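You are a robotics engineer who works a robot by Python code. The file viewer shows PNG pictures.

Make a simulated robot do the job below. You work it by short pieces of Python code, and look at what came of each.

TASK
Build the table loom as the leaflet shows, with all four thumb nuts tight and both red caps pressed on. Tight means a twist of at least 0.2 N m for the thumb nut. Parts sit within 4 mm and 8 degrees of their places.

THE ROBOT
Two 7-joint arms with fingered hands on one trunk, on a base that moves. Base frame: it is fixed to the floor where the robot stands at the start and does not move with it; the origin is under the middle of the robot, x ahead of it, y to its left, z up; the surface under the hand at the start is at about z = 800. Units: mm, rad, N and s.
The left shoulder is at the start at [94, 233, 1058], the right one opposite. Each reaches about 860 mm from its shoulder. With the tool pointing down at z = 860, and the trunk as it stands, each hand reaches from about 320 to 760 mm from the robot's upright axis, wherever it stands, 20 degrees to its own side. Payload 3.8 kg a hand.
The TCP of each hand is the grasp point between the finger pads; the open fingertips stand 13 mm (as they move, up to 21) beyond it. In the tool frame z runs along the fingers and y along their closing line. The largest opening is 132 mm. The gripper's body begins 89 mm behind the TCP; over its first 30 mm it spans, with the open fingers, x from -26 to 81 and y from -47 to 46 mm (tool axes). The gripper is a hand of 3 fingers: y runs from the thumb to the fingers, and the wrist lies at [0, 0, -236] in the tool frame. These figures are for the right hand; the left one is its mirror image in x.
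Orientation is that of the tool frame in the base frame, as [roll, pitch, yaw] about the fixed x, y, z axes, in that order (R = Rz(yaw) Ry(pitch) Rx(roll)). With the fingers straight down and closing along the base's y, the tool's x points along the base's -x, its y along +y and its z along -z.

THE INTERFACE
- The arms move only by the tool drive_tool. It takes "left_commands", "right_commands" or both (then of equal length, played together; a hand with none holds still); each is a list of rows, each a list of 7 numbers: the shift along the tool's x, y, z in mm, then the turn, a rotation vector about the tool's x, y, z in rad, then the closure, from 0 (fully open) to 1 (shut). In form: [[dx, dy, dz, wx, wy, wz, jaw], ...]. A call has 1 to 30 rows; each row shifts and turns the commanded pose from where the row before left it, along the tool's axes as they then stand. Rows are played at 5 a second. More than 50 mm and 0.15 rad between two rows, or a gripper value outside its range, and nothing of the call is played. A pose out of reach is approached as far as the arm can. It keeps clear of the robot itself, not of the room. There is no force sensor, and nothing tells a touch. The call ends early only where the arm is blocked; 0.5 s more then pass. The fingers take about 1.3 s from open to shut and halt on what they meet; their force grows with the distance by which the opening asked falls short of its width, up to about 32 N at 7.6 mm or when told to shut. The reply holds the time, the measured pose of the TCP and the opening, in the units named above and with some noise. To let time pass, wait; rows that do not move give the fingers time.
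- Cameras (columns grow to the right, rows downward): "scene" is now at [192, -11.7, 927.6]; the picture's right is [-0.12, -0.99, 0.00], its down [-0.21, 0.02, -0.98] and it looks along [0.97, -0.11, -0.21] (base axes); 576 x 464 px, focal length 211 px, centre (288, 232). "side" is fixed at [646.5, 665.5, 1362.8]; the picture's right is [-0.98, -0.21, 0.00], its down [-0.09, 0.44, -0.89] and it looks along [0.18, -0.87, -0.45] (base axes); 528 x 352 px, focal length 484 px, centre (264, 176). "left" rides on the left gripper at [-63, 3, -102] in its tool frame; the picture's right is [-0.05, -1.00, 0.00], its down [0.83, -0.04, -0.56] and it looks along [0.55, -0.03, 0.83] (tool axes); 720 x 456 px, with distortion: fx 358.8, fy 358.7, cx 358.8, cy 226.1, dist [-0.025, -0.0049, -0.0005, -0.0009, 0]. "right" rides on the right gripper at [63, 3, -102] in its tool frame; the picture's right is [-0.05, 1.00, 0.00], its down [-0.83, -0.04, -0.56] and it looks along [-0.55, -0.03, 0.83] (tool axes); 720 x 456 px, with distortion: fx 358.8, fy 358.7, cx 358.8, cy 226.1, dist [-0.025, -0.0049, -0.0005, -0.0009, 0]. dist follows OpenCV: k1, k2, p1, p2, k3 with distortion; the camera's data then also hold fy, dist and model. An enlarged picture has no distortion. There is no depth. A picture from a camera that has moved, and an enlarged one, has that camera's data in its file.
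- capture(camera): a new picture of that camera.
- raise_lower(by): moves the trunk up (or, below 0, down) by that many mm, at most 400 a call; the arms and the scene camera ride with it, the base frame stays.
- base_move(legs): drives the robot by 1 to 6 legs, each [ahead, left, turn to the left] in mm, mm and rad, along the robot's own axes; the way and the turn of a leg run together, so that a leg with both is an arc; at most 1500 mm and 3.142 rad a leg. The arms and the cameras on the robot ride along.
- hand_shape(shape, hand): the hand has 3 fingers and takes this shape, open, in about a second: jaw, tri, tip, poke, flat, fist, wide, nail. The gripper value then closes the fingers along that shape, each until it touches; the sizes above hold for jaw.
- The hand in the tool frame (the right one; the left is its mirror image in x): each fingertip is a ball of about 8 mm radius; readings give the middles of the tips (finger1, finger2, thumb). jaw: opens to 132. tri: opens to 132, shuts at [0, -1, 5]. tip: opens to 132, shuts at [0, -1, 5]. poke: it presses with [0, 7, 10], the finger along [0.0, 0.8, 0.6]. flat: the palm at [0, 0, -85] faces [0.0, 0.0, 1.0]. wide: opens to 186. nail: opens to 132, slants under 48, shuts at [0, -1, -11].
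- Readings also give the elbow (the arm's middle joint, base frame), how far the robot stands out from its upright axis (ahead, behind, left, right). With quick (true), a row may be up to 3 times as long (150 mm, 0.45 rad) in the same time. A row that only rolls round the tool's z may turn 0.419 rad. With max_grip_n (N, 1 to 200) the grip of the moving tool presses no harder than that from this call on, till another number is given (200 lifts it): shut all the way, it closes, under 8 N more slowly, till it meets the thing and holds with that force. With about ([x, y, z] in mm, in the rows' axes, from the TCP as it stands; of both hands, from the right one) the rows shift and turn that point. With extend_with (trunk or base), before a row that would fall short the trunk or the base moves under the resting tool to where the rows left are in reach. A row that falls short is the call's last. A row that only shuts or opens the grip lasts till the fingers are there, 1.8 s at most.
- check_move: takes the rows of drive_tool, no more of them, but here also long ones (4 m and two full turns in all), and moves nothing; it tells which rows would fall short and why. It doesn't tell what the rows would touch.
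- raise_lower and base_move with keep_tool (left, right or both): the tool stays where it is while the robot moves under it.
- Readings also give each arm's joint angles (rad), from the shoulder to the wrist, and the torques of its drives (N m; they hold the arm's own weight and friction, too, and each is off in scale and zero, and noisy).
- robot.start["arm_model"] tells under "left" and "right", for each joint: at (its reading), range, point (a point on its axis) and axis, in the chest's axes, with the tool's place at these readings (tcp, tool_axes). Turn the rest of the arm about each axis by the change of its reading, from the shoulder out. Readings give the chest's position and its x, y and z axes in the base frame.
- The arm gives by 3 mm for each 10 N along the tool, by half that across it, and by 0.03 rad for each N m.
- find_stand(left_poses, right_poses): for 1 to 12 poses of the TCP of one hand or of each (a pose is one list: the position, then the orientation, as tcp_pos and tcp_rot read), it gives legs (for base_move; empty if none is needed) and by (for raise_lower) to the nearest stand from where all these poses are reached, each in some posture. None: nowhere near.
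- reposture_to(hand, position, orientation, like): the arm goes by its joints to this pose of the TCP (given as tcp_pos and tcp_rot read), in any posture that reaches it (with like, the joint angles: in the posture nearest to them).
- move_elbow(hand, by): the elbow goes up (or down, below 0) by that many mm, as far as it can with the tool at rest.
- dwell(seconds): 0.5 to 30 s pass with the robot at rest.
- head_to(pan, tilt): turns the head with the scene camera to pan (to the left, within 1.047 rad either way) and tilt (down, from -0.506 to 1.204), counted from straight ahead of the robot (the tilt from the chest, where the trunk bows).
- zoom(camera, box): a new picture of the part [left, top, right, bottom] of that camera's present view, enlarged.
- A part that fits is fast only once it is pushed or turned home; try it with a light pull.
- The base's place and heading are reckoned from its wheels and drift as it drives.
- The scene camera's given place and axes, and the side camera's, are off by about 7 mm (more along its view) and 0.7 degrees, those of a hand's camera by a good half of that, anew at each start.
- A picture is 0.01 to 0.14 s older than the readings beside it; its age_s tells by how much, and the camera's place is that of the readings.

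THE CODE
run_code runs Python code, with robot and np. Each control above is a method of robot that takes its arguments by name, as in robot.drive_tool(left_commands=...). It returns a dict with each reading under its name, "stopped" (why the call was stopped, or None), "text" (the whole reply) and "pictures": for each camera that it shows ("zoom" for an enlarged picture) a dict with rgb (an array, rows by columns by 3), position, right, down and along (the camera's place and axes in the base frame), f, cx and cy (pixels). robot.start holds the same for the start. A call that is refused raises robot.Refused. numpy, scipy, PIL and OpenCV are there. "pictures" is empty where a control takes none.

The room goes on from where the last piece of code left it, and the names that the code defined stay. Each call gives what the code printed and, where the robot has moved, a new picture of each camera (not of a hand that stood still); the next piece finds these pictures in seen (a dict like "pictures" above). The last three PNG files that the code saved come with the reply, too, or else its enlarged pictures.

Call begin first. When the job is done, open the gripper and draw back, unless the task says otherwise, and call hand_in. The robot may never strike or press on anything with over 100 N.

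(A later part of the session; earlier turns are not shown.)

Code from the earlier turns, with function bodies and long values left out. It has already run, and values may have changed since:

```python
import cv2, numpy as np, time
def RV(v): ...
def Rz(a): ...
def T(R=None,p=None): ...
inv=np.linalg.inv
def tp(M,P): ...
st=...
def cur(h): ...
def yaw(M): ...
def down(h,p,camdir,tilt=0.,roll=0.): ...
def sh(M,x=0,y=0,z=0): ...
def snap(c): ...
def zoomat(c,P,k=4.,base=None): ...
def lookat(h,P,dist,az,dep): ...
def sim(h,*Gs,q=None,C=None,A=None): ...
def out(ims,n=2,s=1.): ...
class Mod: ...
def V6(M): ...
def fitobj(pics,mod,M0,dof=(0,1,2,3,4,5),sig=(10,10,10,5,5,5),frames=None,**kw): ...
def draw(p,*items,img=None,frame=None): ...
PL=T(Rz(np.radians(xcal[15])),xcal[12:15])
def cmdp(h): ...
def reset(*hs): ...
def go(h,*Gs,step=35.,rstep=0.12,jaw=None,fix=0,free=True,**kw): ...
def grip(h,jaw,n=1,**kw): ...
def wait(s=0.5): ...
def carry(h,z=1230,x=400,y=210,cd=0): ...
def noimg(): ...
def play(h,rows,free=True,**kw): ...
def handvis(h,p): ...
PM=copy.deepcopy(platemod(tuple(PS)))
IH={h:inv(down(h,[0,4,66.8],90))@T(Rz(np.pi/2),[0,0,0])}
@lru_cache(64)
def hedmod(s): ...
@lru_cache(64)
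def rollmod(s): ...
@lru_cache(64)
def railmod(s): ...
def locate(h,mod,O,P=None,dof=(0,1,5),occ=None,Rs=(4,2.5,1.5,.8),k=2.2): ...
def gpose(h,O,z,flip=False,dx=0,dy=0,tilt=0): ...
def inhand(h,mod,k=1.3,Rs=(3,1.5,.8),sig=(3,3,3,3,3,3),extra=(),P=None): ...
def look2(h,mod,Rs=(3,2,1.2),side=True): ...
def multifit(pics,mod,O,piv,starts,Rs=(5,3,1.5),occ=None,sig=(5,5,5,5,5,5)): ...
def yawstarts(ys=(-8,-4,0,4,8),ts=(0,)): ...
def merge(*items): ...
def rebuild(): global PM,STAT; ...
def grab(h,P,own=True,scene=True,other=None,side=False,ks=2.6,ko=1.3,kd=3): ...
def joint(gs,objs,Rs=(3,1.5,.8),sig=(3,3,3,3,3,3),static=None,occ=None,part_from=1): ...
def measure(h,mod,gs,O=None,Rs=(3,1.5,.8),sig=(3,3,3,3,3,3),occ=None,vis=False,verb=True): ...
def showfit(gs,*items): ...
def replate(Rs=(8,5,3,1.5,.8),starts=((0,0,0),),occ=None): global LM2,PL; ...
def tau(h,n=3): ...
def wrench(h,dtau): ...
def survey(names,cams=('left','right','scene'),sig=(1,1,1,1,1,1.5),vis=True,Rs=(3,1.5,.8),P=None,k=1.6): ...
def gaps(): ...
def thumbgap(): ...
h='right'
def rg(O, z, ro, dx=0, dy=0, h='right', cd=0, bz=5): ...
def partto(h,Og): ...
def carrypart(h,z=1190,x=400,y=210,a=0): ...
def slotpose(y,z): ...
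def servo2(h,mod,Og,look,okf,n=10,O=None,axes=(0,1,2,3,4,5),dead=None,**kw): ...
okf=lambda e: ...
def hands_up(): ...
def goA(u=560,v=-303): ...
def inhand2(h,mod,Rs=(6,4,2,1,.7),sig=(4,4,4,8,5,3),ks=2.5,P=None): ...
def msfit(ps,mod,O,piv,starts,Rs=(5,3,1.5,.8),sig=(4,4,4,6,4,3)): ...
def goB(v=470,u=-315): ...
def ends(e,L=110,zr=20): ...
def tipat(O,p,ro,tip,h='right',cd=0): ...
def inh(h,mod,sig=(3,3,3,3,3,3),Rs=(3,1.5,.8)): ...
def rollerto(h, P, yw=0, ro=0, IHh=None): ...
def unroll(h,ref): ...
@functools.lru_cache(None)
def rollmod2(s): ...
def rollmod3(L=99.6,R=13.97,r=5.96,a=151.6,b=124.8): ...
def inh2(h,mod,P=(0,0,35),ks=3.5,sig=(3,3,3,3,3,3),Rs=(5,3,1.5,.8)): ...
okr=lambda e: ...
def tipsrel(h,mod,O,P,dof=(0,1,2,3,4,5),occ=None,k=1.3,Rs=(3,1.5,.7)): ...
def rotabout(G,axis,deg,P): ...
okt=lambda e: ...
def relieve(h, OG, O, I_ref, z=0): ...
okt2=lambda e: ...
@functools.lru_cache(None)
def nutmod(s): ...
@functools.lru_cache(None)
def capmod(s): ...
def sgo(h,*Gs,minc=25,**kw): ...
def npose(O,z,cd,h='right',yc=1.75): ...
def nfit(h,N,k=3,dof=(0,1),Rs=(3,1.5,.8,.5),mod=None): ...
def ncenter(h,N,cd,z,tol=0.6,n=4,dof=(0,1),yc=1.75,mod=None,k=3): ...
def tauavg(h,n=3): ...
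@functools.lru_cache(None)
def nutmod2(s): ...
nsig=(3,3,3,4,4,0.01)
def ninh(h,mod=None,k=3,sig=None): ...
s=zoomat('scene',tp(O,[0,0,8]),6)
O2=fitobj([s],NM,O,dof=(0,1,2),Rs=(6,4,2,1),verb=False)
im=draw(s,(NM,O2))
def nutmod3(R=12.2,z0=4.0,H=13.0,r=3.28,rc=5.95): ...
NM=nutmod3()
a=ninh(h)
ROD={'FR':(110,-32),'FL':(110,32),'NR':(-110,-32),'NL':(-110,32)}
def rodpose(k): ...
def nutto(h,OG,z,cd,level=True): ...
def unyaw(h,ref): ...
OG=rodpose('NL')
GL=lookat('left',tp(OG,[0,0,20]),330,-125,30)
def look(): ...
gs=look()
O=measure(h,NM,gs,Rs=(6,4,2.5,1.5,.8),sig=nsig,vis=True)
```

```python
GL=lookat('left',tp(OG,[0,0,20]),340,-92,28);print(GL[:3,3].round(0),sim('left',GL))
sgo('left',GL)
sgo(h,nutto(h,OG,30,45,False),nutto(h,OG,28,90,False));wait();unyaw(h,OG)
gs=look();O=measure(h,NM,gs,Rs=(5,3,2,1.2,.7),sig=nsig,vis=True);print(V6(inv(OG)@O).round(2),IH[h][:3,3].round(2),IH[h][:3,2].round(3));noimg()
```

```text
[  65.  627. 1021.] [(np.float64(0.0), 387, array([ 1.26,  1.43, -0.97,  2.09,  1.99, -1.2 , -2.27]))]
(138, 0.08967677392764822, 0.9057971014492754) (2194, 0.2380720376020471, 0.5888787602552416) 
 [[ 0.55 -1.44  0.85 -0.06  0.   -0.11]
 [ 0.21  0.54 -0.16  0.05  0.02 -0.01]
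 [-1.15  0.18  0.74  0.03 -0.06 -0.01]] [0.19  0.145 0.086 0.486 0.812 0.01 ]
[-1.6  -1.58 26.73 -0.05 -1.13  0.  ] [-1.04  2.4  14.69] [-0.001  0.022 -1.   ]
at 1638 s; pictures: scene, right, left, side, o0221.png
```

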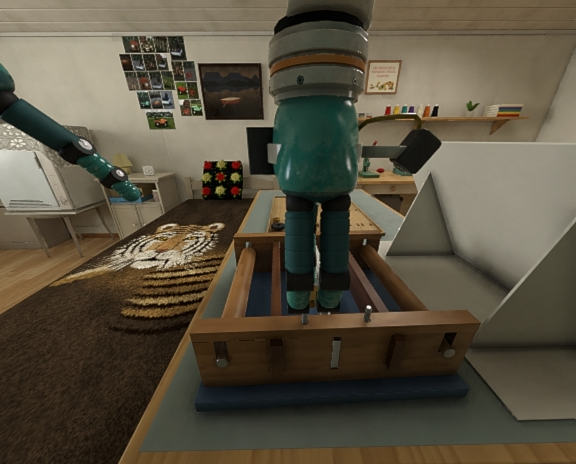

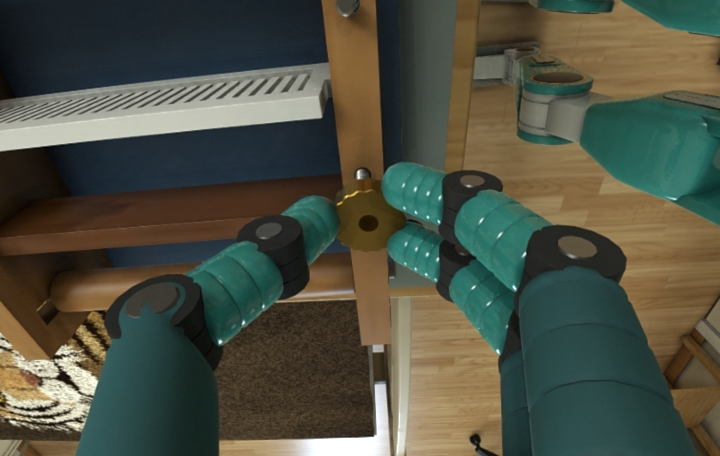

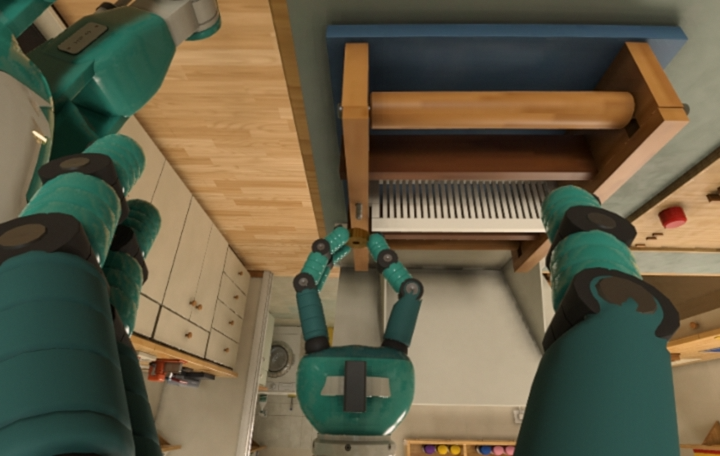

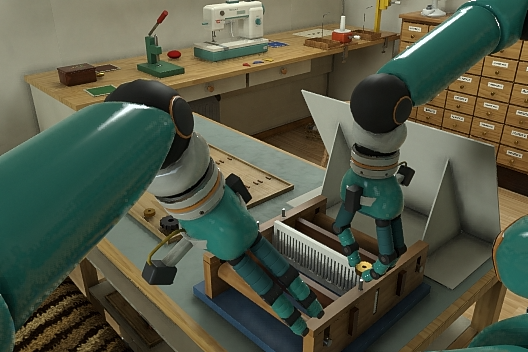

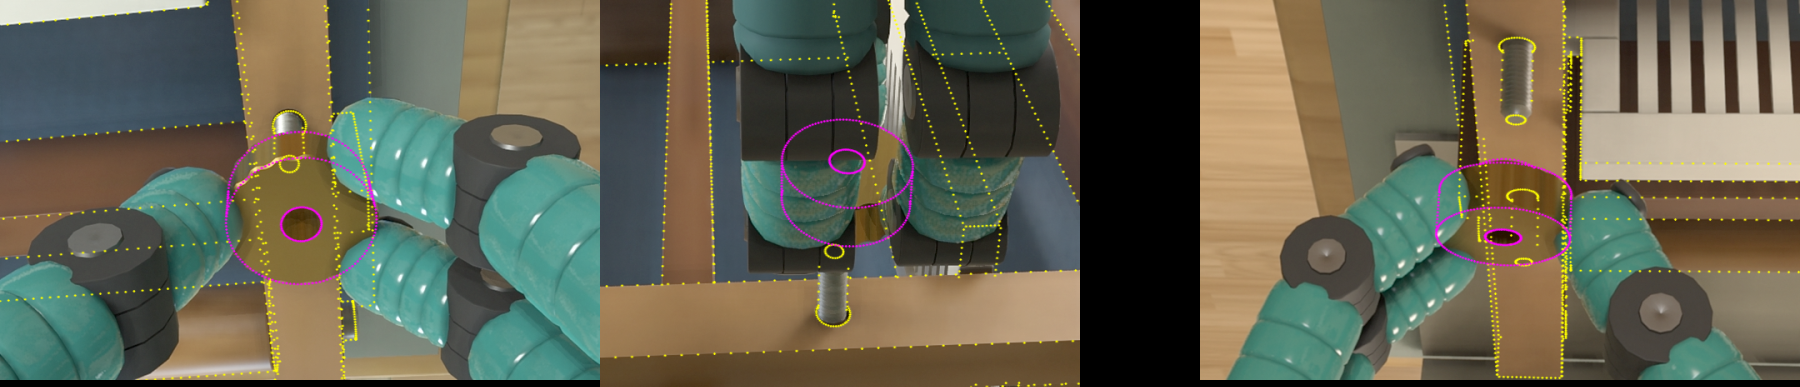

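```python
def shiftto(h,O,Og,g=1.,axes=(0,1,2),**kw):
    d=(Og[:3,3]-O[:3,3])*g;d[[a for a in range(3) if a not in axes]]=0;return go(h,sh(cmdp(h),*d),free=False,step=8,**kw)
def nservo(h,OG,z,look,tol=0.45,n=10,O=None,mod=None,sig=None):
    mod=mod or NM;sig=sig or nsig
    for i in range(n):
        if O is None or i>0: wait();st.gs=look();O=measure(h,mod,st.gs,verb=False,sig=sig,Rs=(2.5,1.2,.7))
        e=V6(inv(OG)@O);print('  e',e[:5].round(2),'in=%.2f'%st.q[2])
        if st.q[2]<0.6: return O,False
        if np.hypot(e[0],e[1])<tol and abs(e[2]-z)<1.2: return O,True
        if i<n-1: shiftto(h,O,sh(OG,z=z),1 if np.abs(e[:3]-[0,0,z]).max()>2 else 0.65)
    return O,False
O,ok=nservo(h,OG,18.5,look,O=O)
def ndown(h,OG,look,O,steps,zend=0):
    t0=tauavg(h,2)
    for d in steps:
        z0=(inv(OG)@O)[2,3];d=min(d,z0-zend)
        if d<0.6: break
        go(h,sh(cmdp(h),z=-d),free=False,step=3);w_=wrench(h,tauavg(h,2)-t0)
        st.gs=look();O=measure(h,NM,st.gs,verb=False,sig=nsig,Rs=(2.5,1.2,.7));e=V6(inv(OG)@O)
        print('  e',e[:5].round(2),'IH',IH[h][:3,3].round(1),'F',np.round(w_[:3],1),'in=%.2f'%st.q[2])
        if w_[2]>3.5: print('  contact');break
    return O
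if ok: O=ndown(h,OG,look,O,[2,1.5,1.5,1.5,2,2,2,2,2,2])
showfit(st.gs,(NM,O));noimg()
```

```text
e [-1.6  -1.58 26.73 -0.05 -1.13] in=0.91
  e [-0.65  0.56 19.22 -0.15 -1.1 ] in=0.84
  e [-0.61  0.38 19.42 -1.04 -0.28] in=0.82
  e [ 0.31  0.36 18.16 -1.01  0.1 ] in=0.81
  e [ 0.32  0.34 18.23 -1.    0.15] in=0.80
  e [ 0.37 -0.89 18.13 -1.12 -0.51] in=0.86
  e [ 0.35  0.3  19.09 -1.07  0.11] in=0.81
  e [ 0.32  0.32 19.03 -1.06  0.06] in=0.84
  e [ 0.35  0.27 19.05 -1.04  0.07] in=0.84
  e [ 0.3   0.27 16.87 -1.06  0.17] IH [-0.9  2.5 14.7] F [-0.   0.1 -0.4] in=0.84
  e [ 0.11  0.15 14.75 -1.33  1.08] IH [-0.8  2.7 14.6] F [ 0.2  0.4 -0.5] in=0.83
  e [-0.8   0.05 13.64 -1.63  0.82] IH [-0.6  2.6 14.4] F [ 0.4  0.3 -0.4] in=0.84
  e [-0.57  0.33 12.09 -1.21  0.14] IH [-0.9  2.5 14.6] F [ 0.2  0.4 -0.4] in=0.89
  e [-0.6   0.25 10.51 -1.24  0.52] IH [-0.8  2.6 14.5] F [ 0.5  0.4 -0.4] in=0.86
  e [-0.47 -0.73  8.36 -1.   -0.15] IH [-0.8  2.4 14.5] F [ 0.2  0.2 -0.5] in=0.86
  e [-0.15 -0.63  5.85 -1.05 -1.3 ] IH [-0.9  2.2 14.6] F [ 0.4  0.4 -0.6] in=0.83
  e [ 0.07 -0.59  4.43  0.28 -1.47] IH [-1.2  2.3 14.3] F [ 1.2  2.7 -0.4] in=0.84
  e [-0.04 -0.21  3.6   0.02  0.41] IH [-1.1  2.3 14. ] F [2.7 2.4 1.5] in=0.81
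  e [-0.14 -0.22  3.58 -0.1   0.73] IH [-1.   2.4 13.5] F [2.4 0.9 4.4] in=0.83
  contact
at 1683 s; pictures: scene, right, side, o0223.png
```

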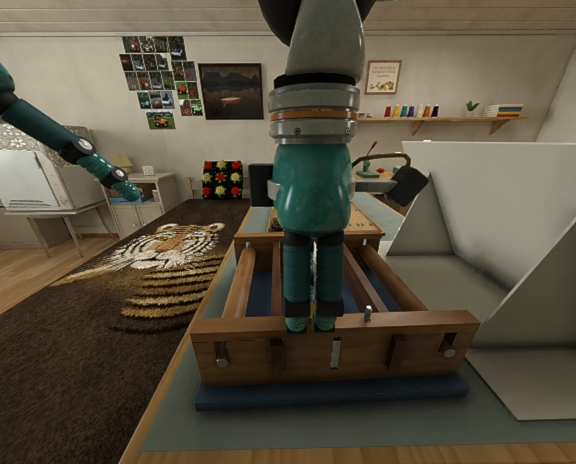

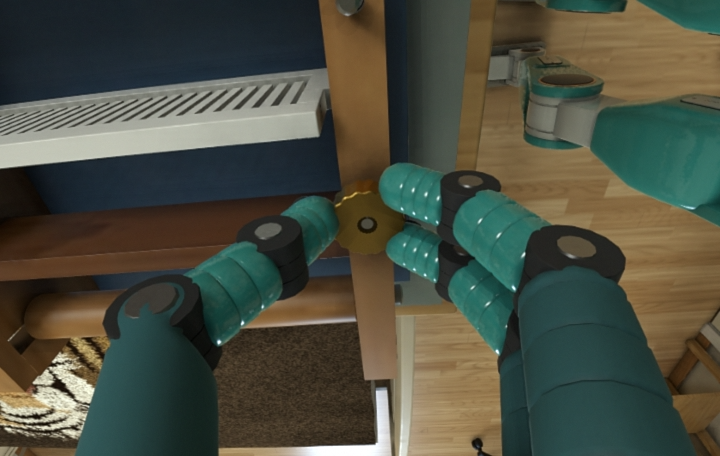

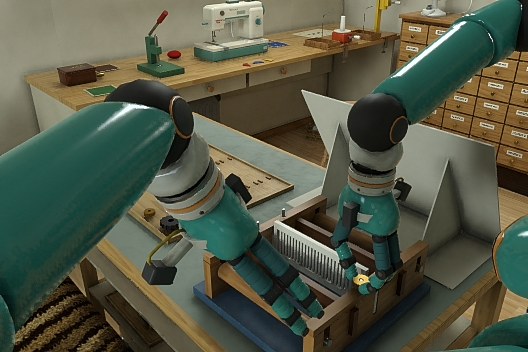

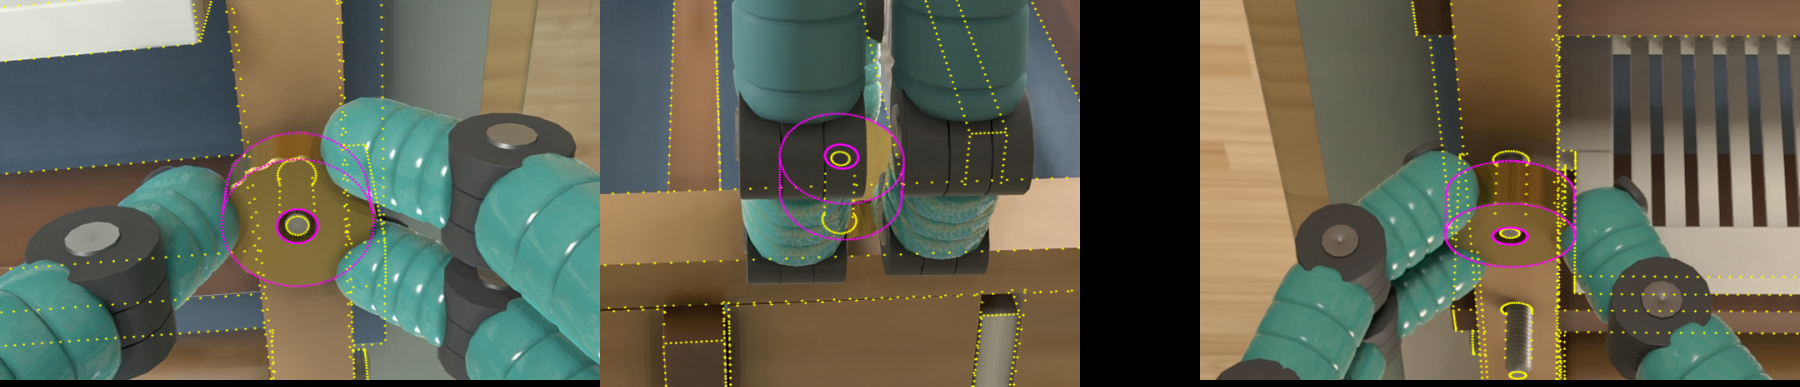

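```python
def turn(h,deg,dz=0.,c=(0,2.1),step=0.14,**kw):
    th=np.radians(deg);n=max(1,int(np.ceil(abs(th)/step)));a=th/n;R=Rz(a);c3=np.array([c[0],c[1],0.]);d=c3-R@c3
    rows=[[float(d[0]),float(d[1]),float(-dz/n),0,0,float(a),st.jaw[h]] for _ in range(n)]
    return play(h,rows,free=False,**kw)
def camdir(h): 
    x=cmdp(h)[:3,0]*(-1 if h=='right' else 1);return np.degrees(np.arctan2(x[1],x[0]))
def nstate(h,OG,t0=None,vis=False):
    wait();unyaw(h,OG);st.gs=look();O=measure(h,NM,st.gs,verb=False,sig=(2,2,2,1.5,1.5,.01),Rs=(2.5,1.2,.7));e=V6(inv(OG)@O)
    print('cd %.0f e'%camdir(h),e[:5].round(2),'IH',IH[h][:3,3].round(1),'t7 %.3f q7 %.2f'%(tau(h)[6],st.r[h+'_joint angles'][6]),'lag',(inv(cmdp(h))@cur(h))[:3,3].round(1),'in=%.2f'%st.q[2])
    return O
go(h,sh(cmdp(h),z=1.8,x=0.4,y=0.2),free=False)
O=nstate(h,OG)
for i in range(3):
    turn(h,30,-0.1);O=nstate(h,OG)
showfit(st.gs,(NM,O));noimg()
```

```text
cd 90 e [-0.19 -0.2   3.6  -0.06  1.02] IH [-1.   2.7 14. ] t7 0.050 q7 -1.62 lag [-0.1  1.4 -1.7] in=0.80
cd 60 e [ 0.03 -0.01  3.5   0.39  0.12] IH [-1.1  2.4 13.9] t7 0.097 q7 -1.09 lag [ 0.6  0.6 -0.9] in=0.82
cd 30 e [ 0.18  0.09  3.52  0.27 -0.43] IH [-1.2  2.3 14.1] t7 0.080 q7 -0.57 lag [ 0.9  0.9 -1.8] in=0.82
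cd 0 e [ 0.07 -0.02  3.46  0.19 -0.1 ] IH [-0.9  2.5 13.8] t7 0.100 q7 -0.05 lag [ 2.5  0.8 -1.9] in=0.92
at 1693 s; pictures: scene, right, side, o0225.png
```

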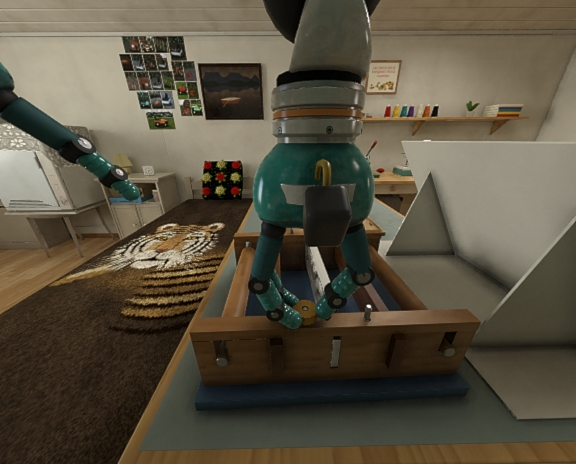

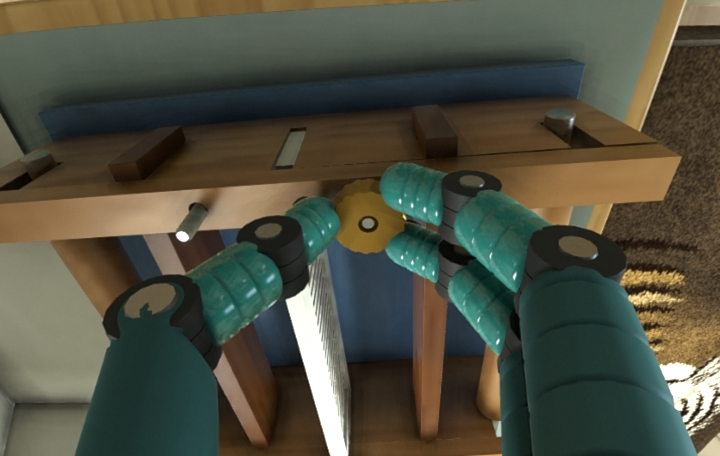

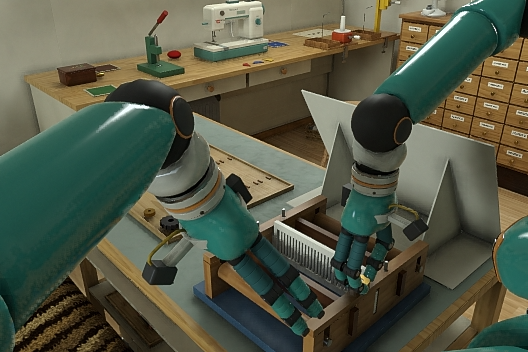

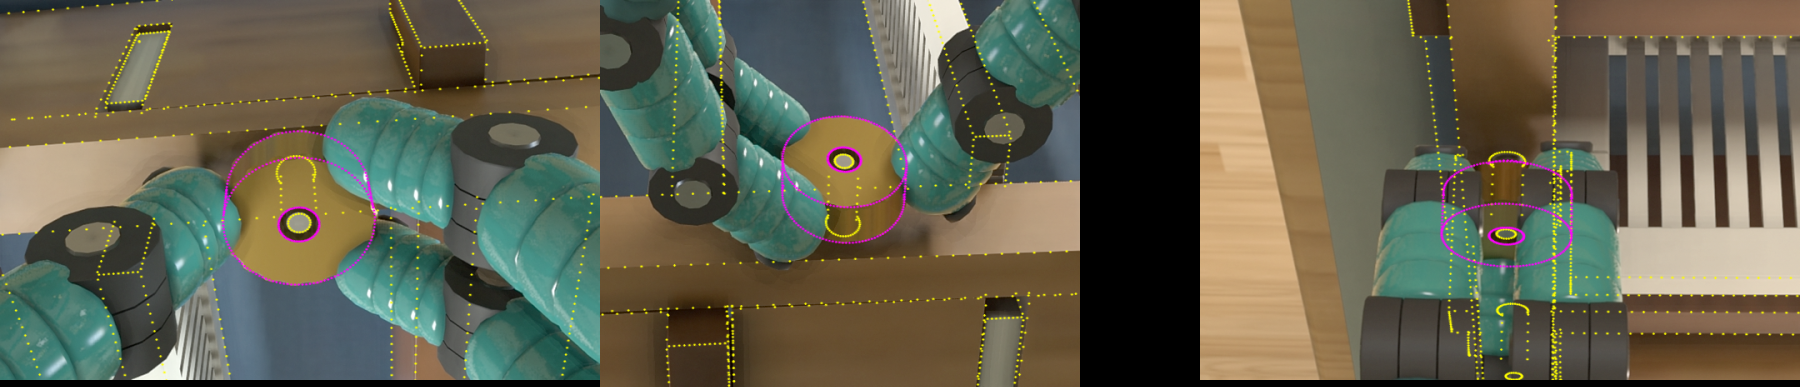

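```python
def recentre(h,g=0.6,n=2):
    ls=[]
    for i in range(n): wait();ls.append(cur(h)[:3,3]-cmdp(h)[:3,3])
    l=np.mean(ls,0);d=l*g;d[2]=0
    if np.hypot(*l[:2])>0.9: go(h,sh(cmdp(h),*d),free=False)
    return l
print(recentre(h).round(1))
for i in range(4):
    turn(h,42,-0.1);O=nstate(h,OG);recentre(h)
showfit(st.gs,(NM,O));noimg()
```

```text
[-2.5  0.8  1.9]
cd -42 e [-0.12  0.2   3.53  0.25  0.25] IH [-1.   3.2 14.1] t7 0.093 q7 0.69 lag [ 0.5 -0.2 -1.9] in=0.93
cd -84 e [-0.08  0.17  3.21  0.37  0.31] IH [-0.7  3.3 14.2] t7 0.097 q7 1.42 lag [ 1.5 -1.6 -1.2] in=0.83
cd -126 e [0.04 0.02 3.08 0.01 0.13] IH [-0.9  3.5 14.6] t7 0.113 q7 2.13 lag [ 1.7  0.8 -1.8] in=0.88
cd -168 e [0.06 0.13 2.98 0.27 0.26] IH [-0.5  2.6 14.5] t7 0.120 q7 2.83 lag [ 0.4  0.5 -1.7] in=0.89
at 1712 s; pictures: scene, right, side, o0227.png
```

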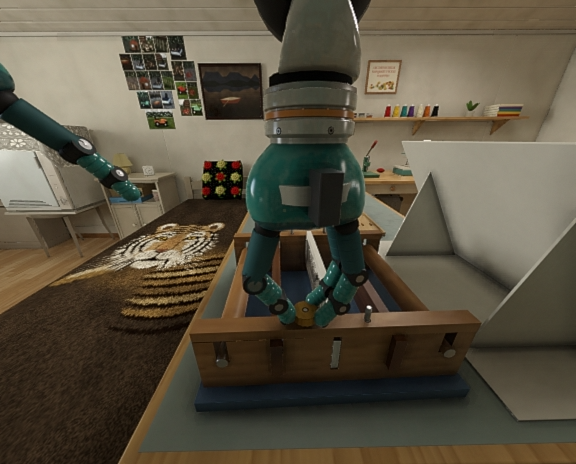

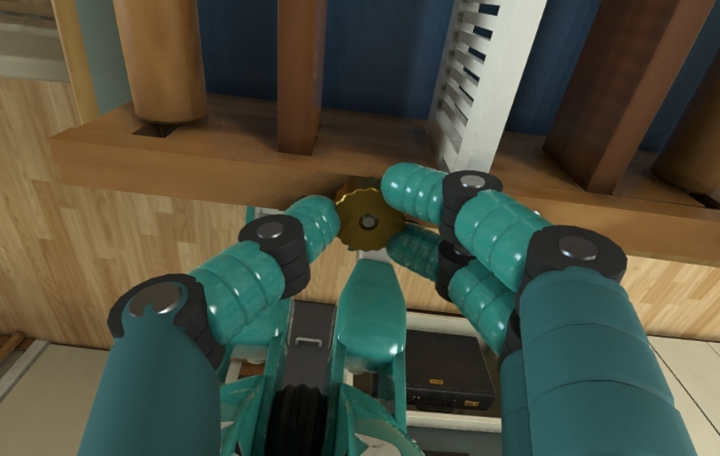

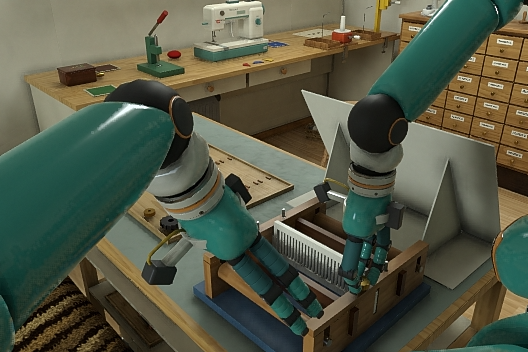

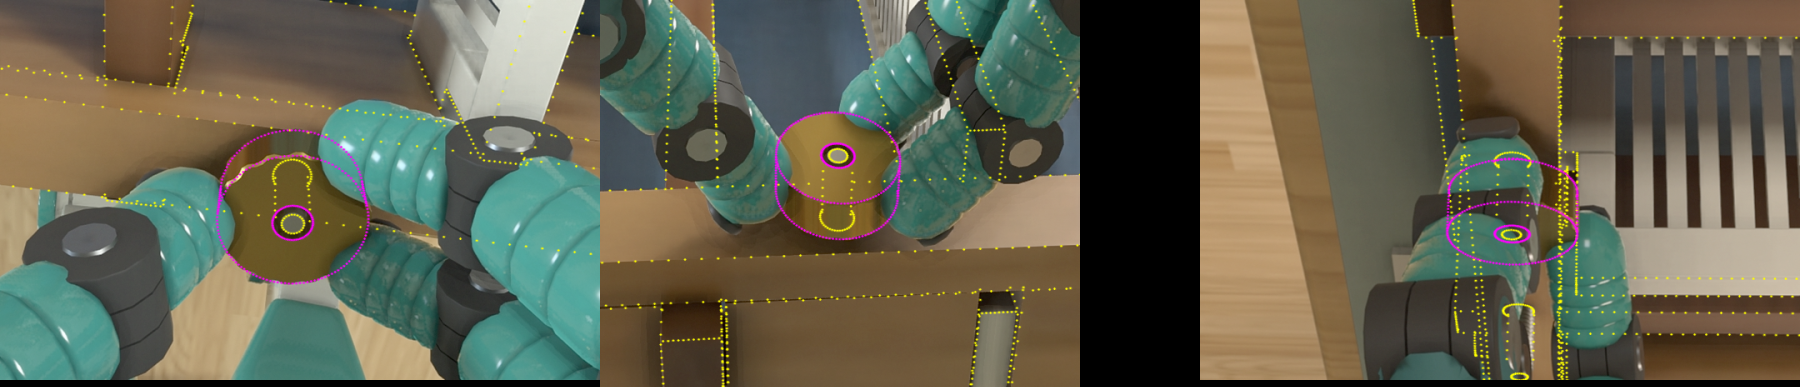

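```python
def regrasp(h,OG,cd,force=8,zin=14.2):
    grip(h,0.79);wait()
    go(h,sh(cmdp(h),z=14),free=False,step=5)
    reset(h);tgt=cd
    c=camdir(h);q7=st.r[h+'_joint angles'][6]
    turn(h,-((tgt-c)%360),0)
    wait();reset(h)
    # level the tool and centre it on the nut
    zn=st.zn;G=down(h,tp(OG,[0,0,zn+zin+9]),cd)@T(np.eye(3),[0,-2.1,0]);G[:3,3]+=st.off
    go(h,G)
    for i in range(4):
        wait();N0=sh(OG,z=zn);p=zoomat(h,tp(N0,[0,0,10]),3)
        gs=look0(h,N0);On=joint(gs,[(NM,N0,(1,1,1,.5,.5,.01))],Rs=(4,2.5,1.2,.7))[0]
        c=(inv(handvis(h,gs[0][0]))@On)[:3,3];d=np.array([c[0]+0.9,c[1]-2.5,0]);print('   nut in hand',c.round(1),'in=%.2f'%st.q[2])
        if st.q[2]<0.6: raise Exception('poor fit')
        if np.abs(d).max()<0.7: break
        go(h,cmdp(h)@T(np.eye(3),d*0.85),free=False)
    st.off=(cmdp(h)[:3,3]-(down(h,tp(OG,[0,0,zn+zin+9]),cd)@T(np.eye(3),[0,-2.1,0]))[:3,3])*[1,1,0]
    go(h,sh(cmdp(h),z=-(c[2]-zin)),free=False,step=4)
    grip(h,1.0,max_grip_n=force);wait();IH[h]=inv(cur(h))@On
    st.t7open=None
def look0(h,N0):
    P=tp(N0,[0,0,8]);s0=snap('scene')
    return [[snap(h),zoomat(h,P,2.5)],[zoomat('scene',tp(PL,[0,0,30]),1.6,s0),zoomat('scene',P,6,s0)],[snap('left'),zoomat('left',P,6)]]
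def stroke(h,OG,n=4,deg=72,tlim=0.2):
    for i in range(n):
        turn(h,deg,-deg/360);O=nstate(h,OG);st.zn=(inv(OG)@O)[2,3]
        if tau(h)[6]>tlim or st.zn<0.25: return True
        recentre(h,n=1)
    return False
st.zn=3.0;st.off=np.zeros(3)
for k_ in range(2):
    regrasp(h,OG,122);O=nstate(h,OG)
    if stroke(h,OG): break
showfit(st.gs,(NM,O));noimg()
```

```text
nut in hand [-0.6  2.2 24. ] in=0.86
cd 122 e [ 0.13  0.2   2.92  0.57 -0.33] IH [-1.2  2.4 14.4] t7 0.037 q7 -2.17 lag [-0.3  0.3  0.1] in=0.90
cd 50 e [ 0.12  0.11  2.8   0.26 -0.31] IH [-0.6  2.7 14.2] t7 0.067 q7 -0.92 lag [-1.2  0.6  0.7] in=0.83
cd -22 e [ 0.18  0.01  2.58  0.16 -0.1 ] IH [-0.1  1.9 14.4] t7 0.093 q7 0.34 lag [-0.4  0.8 -0.9] in=0.88
cd -94 e [0.01 0.54 2.66 0.28 0.1 ] IH [-0.   2.2 14.3] t7 0.083 q7 1.59 lag [-0.6 -0.9 -1.3] in=0.88
cd -166 e [ 0.15  0.11  2.21  0.26 -0.1 ] IH [-0.2  2.5 14.7] t7 0.063 q7 2.81 lag [ 0.4  0.4 -0.9] in=0.89
   nut in hand [-0.9  2.2 22. ] in=0.80
cd 122 e [0.   0.04 2.17 0.24 0.07] IH [-2.5  2.2 14.5] t7 0.047 q7 -2.16 lag [2.5 0.2 0.9] in=0.86
cd 50 e [-0.02  0.1   1.97  0.38  0.1 ] IH [-2.3  3.  14.9] t7 0.083 q7 -0.92 lag [ 3.1 -0.   0.5] in=0.84
cd -22 e [ 0.02  0.08  1.93  0.07 -0.1 ] IH [-2.2  2.7 14.4] t7 0.103 q7 0.36 lag [2.5 1.7 0.3] in=0.85
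cd -94 e [ 1.18 -0.15  5.3   0.02 -0.09] IH [-2.3  3.6 11. ] t7 0.103 q7 1.62 lag [ 0.3  1.9 -0.5] in=0.46
cd -166 e [ 0.92 -2.1   6.47  0.23  0.09] IH [-1.4  3.6 10.2] t7 0.110 q7 2.86 lag [ 2.7  0.9 -0.3] in=0.51
at 1791 s; pictures: scene, right, side, o0229.png
```

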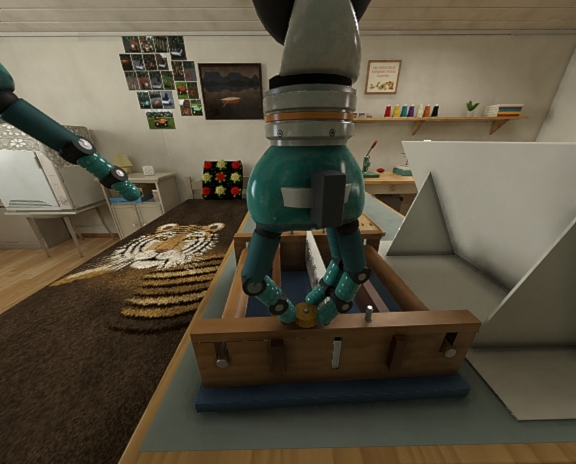

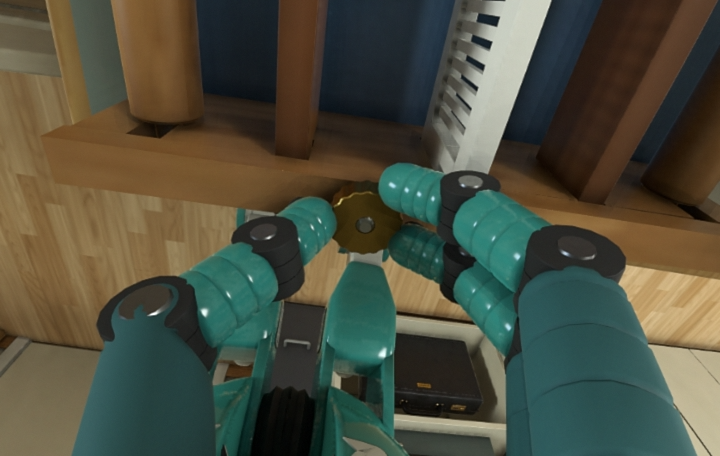

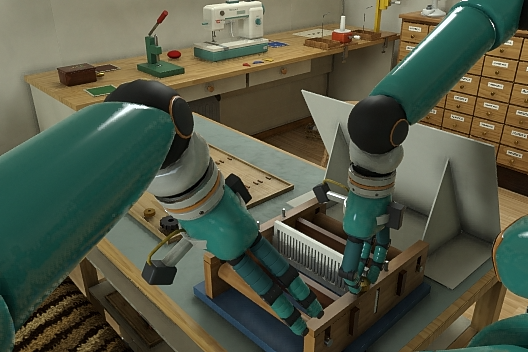

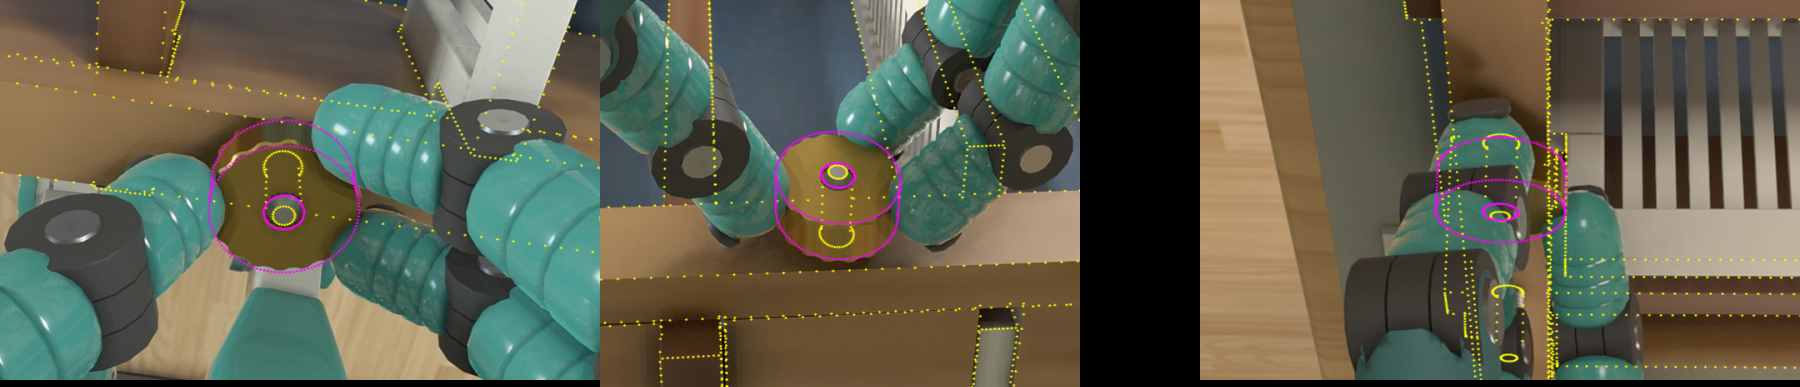

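```python
grip(h,0.79);wait();go(h,sh(cmdp(h),z=14),free=False,step=5);wait()
def anchor(cams=('scene','left')):
    global PL
    ps=[]
    for c in cams:
        s0=snap(c);ps.append(zoomat(c,tp(PL,[0,0,40]),1.6 if c=='scene' else 1.2,s0))
    P2=fitobj(ps,PM,PL,dof=(0,1,5),Rs=(5,3,1.5,.8),verb=False);d=V6(inv(PL)@P2);print('anchor',d[[0,1,5]].round(2),'n=%d med=%.2f in=%.2f'%st.q)
    PL=P2;rebuild();return d
anchor()
OG=rodpose('NL')
def nmeas(h,OG,Rs=(3,2,1.2,.7)):
    N0=sh(OG,z=st.zn);st.gs=look0(h,N0);On=joint(st.gs,[(NM,N0,(.25,.25,.8,.3,.3,.01))],Rs=Rs)[0]
    c=(inv(handvis(h,st.gs[0][0]))@On)[:3,3];z=(inv(OG)@On)[2,3]
    if st.q[2]>0.65: st.zn=z
    return On,c,z
st.zn=1.5;On,c,z=nmeas(h,OG);print(z,c.round(1),st.q,st.qs,st.cx.round(2));showfit(st.gs,(NM,On));noimg()
```

```text
anchor [0.26 0.04 0.06] n=1461 med=0.48 in=0.37
1.4513470518363647 [-0.6  1.3 30.6] (198, 0.17685576216645127, 0.7575757575757576) (1971, 0.2196587932512003, 0.6002029426686961) [[ 0.33 -0.65  0.87  0.09 -0.06 -0.01]
 [-0.56  0.27  0.56  0.07  0.1   0.05]
 [-0.66  0.39  1.26  0.06  0.01  0.  ]]
at 1794 s; pictures: scene, right, side, o0231.png
```

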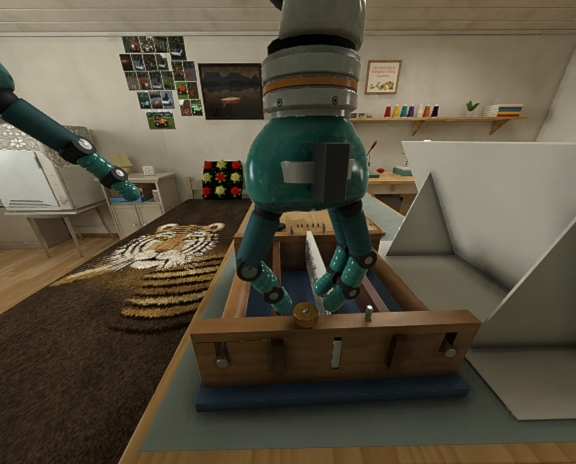

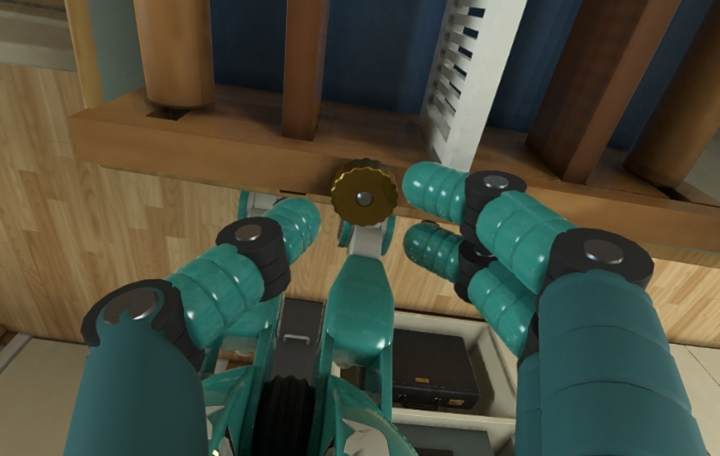

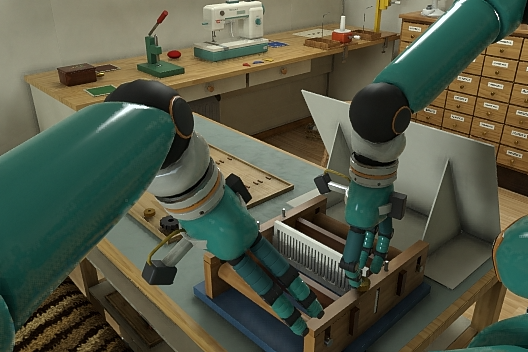

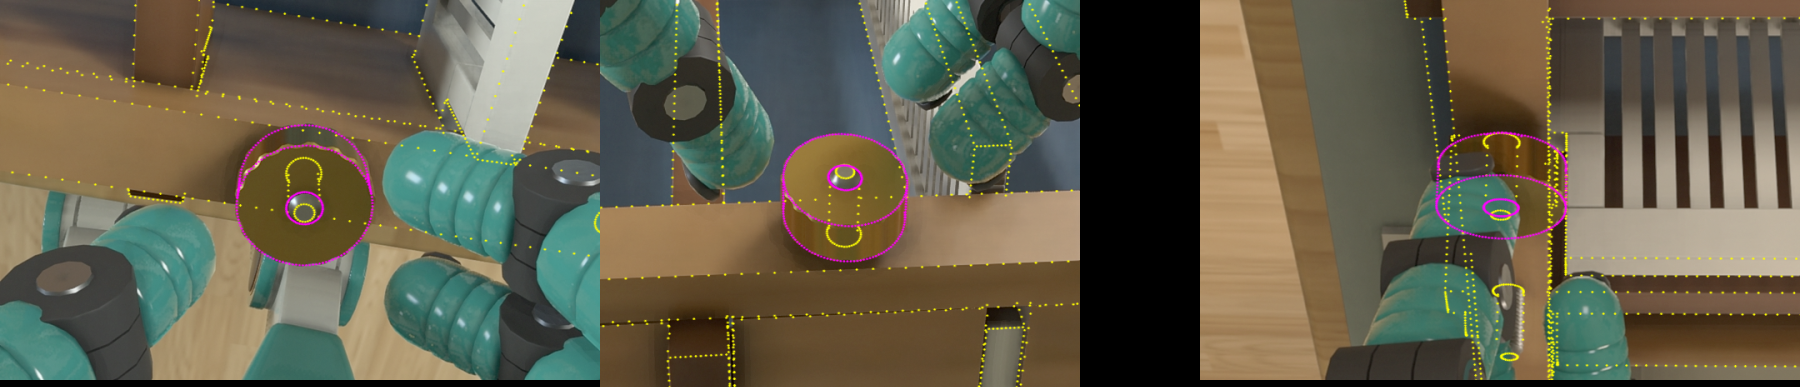

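```python
def hcenter(h,OG,ztgt,n=4,tol=0.6):
    for i in range(n):
        wait();On,c,z=nmeas(h,OG)
        if st.q[2]<0.55: raise Exception('poor fit %s'%str(st.q))
        d=np.array([c[0]+0.8,c[1]-2.4,c[2]-ztgt])
        if np.abs(d[:2]).max()<tol and abs(d[2])<0.9 or i==n-1: break
        go(h,cmdp(h)@T(np.eye(3),d*(1 if np.abs(d).max()>2 else 0.7)),free=False,step=4)
    return On,c
def regrasp(h,OG,cd,force=8,zin=14.6,opened=False):
    if not opened:
        grip(h,0.79);wait();go(h,sh(cmdp(h),z=14),free=False,step=5)
    reset(h);turn(h,-((cd-camdir(h))%360),0)
    go(h,down(h,tp(OG,[0,0,st.zn+zin+11]),cd)@T(np.eye(3),[0,-2.1,0]))
    hcenter(h,OG,zin+10,n=2,tol=1);go(h,sh(cmdp(h),z=-8),free=False,step=4)
    On,c=hcenter(h,OG,zin,n=5)
    st.t7open=tauavg(h,2)[6]
    grip(h,1.0,max_grip_n=force);wait();On,c,z=nmeas(h,OG);st.c=(c[0]+0.8,c[1]-0.3)
    print('gripped cd %.0f nut in hand'%camdir(h),c.round(1),'z %.2f t7open %.3f'%(z,st.t7open))
def nlog(h,OG):
    t=tauavg(h,2)[6];On,c,z=nmeas(h,OG)
    print('cd %.0f z %.2f'%(camdir(h),z),'c',c.round(1),'t7 %.3f q7 %.2f'%(t,st.r[h+'_joint angles'][6]),'lag',(inv(cmdp(h))@cur(h))[:3,3].round(1),'in=%.2f'%st.q[2]);return t
def stroke(h,OG,total=288,deg=72,tlim=0.17):
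    done=0
    while done<total-1:
        d=min(deg if st.zn>0.7 else min(deg,36),total-done)
        turn(h,d,-d/360,c=st.c);done+=d;t=nlog(h,OG)
        if t>tlim: return True
        recentre(h,n=1,g=0.5)
    return False
regrasp(h,OG,122,opened=True)
ok=stroke(h,OG)
if not ok:
    regrasp(h,OG,122);ok=stroke(h,OG)
showfit(st.gs,(NM,sh(OG,z=st.zn)));noimg()
```

```text
gripped cd 122 nut in hand [-0.6  2.6 14.2] z 1.51 t7open 0.055
cd 50 z 1.24 c [-0.4  2.9 14.2] t7 0.092 q7 -0.92 lag [-1.4  0.8  0.6] in=0.78
cd -22 z 1.15 c [-0.5  2.5 14. ] t7 0.075 q7 0.35 lag [3.3 0.2 1.2] in=0.90
cd -94 z 0.93 c [-0.5  3.1 14.5] t7 0.077 q7 1.61 lag [ 0.6  1.3 -0.3] in=0.82
cd -166 z 0.67 c [-0.4  3.7 14.5] t7 0.103 q7 2.86 lag [ 0.4 -1.8  0.3] in=0.83
gripped cd 122 nut in hand [-0.7  2.4 14.1] z 0.62 t7open 0.057
cd 86 z 0.47 c [-0.6  2.6 13.5] t7 0.082 q7 -1.54 lag [ 0.2 -0.3 -0.8] in=0.81
cd 50 z 0.35 c [-0.8  2.9 14.3] t7 0.087 q7 -0.91 lag [-0.8 -1.4 -1.1] in=0.76
cd 14 z 0.30 c [-0.4  3.3 14.3] t7 0.080 q7 -0.28 lag [ 0.6  0.2 -0.3] in=0.77
cd -22 z 0.33 c [-0.1  3.4 14.1] t7 0.093 q7 0.35 lag [ 1.4  0.6 -0.5] in=0.88
cd -58 z 0.22 c [ 0.2  3.1 14. ] t7 0.097 q7 0.99 lag [ 1.  -0.8 -0.8] in=0.88
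cd -94 z -0.02 c [ 0.   2.7 14. ] t7 0.093 q7 1.62 lag [-0.3  0.6  0.6] in=0.80
cd -130 z -0.00 c [ 0.   2.4 14.6] t7 0.100 q7 2.25 lag [0.8 0.1 0.3] in=0.78
cd -166 z -0.07 c [-0.4  2.1 14.3] t7 0.078 q7 2.86 lag [ 2.1 -0.1 -1.5] in=0.89
at 1897 s; pictures: scene, right, side, o0233.png
```

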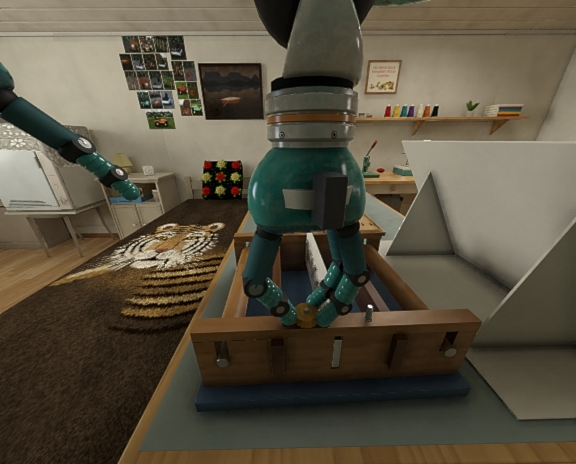

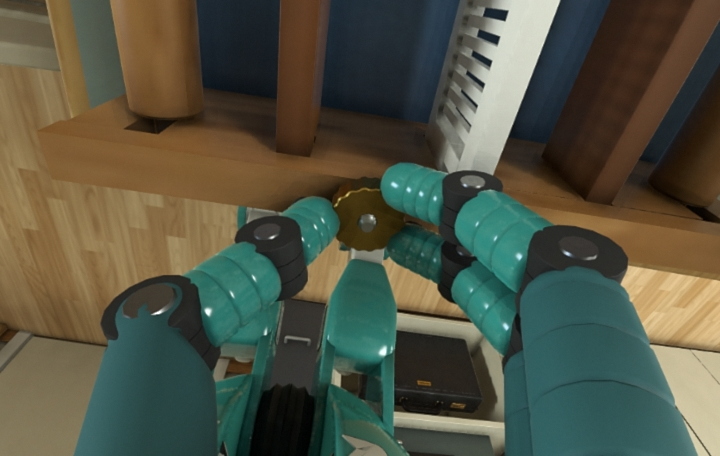

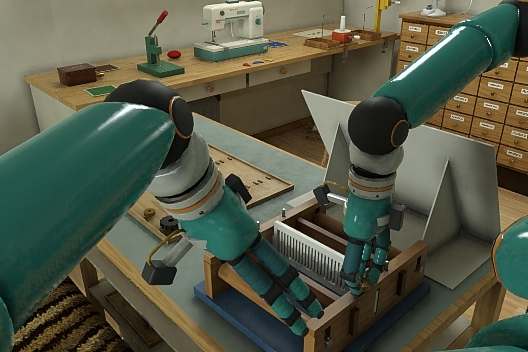

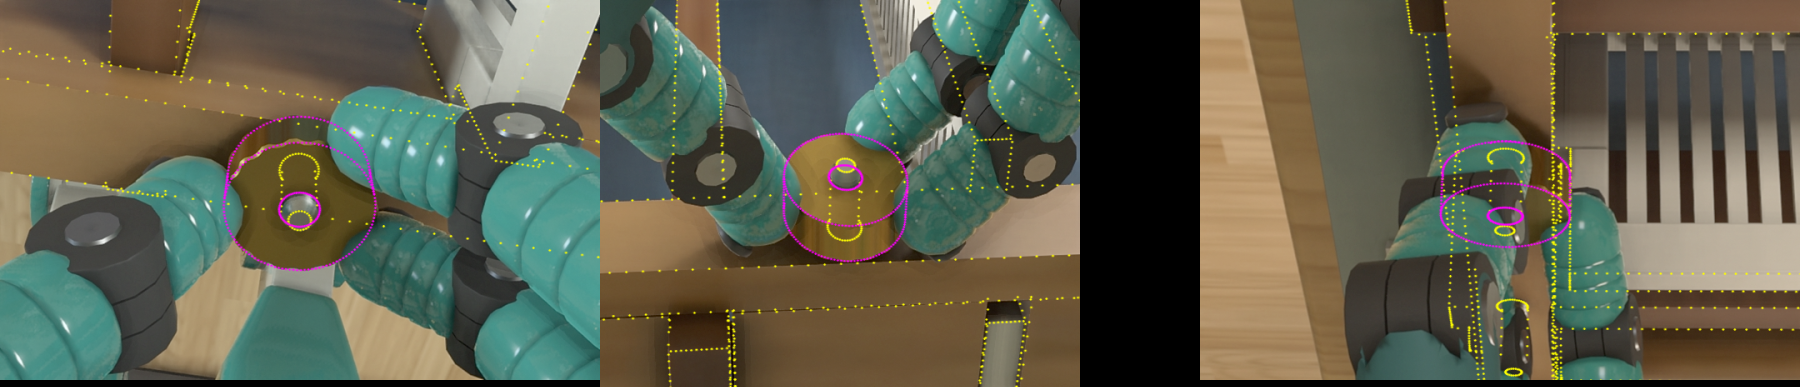

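```python
regrasp(h,OG,122,force=12)
ok=stroke(h,OG,deg=18,tlim=0.16)
showfit(st.gs,(NM,sh(OG,z=st.zn)));noimg()
```

```text
gripped cd 122 nut in hand [-0.8  2.1 14.3] z -0.14 t7open 0.060
cd 104 z -0.31 c [-0.8  2.5 13.7] t7 0.068 q7 -1.85 lag [-0.6  0.7 -1. ] in=0.86
cd 86 z -0.30 c [-0.4  2.1 13.2] t7 0.087 q7 -1.54 lag [ 1.6  0.6 -0.9] in=0.78
cd 68 z -0.42 c [-0.8  1.7 13.9] t7 0.092 q7 -1.23 lag [ 1.8  1.  -0.1] in=0.65
cd 50 z -0.27 c [-0.7  1.8 13.9] t7 0.113 q7 -0.91 lag [ 0.9  0.4 -0.2] in=0.70
cd 32 z -0.27 c [-1.4  2.4 14.1] t7 0.127 q7 -0.59 lag [-0.7 -0.3 -0.6] in=0.79
cd 14 z -0.54 c [-1.7  2.5 14.3] t7 0.160 q7 -0.28 lag [ 0.3  0.8 -0.8] in=0.83
cd -4 z -0.30 c [-1.5  2.6 13.9] t7 0.205 q7 0.04 lag [ 0.9  0.4 -1.1] in=0.87
at 1948 s; pictures: scene, right, side, o0235.png
```

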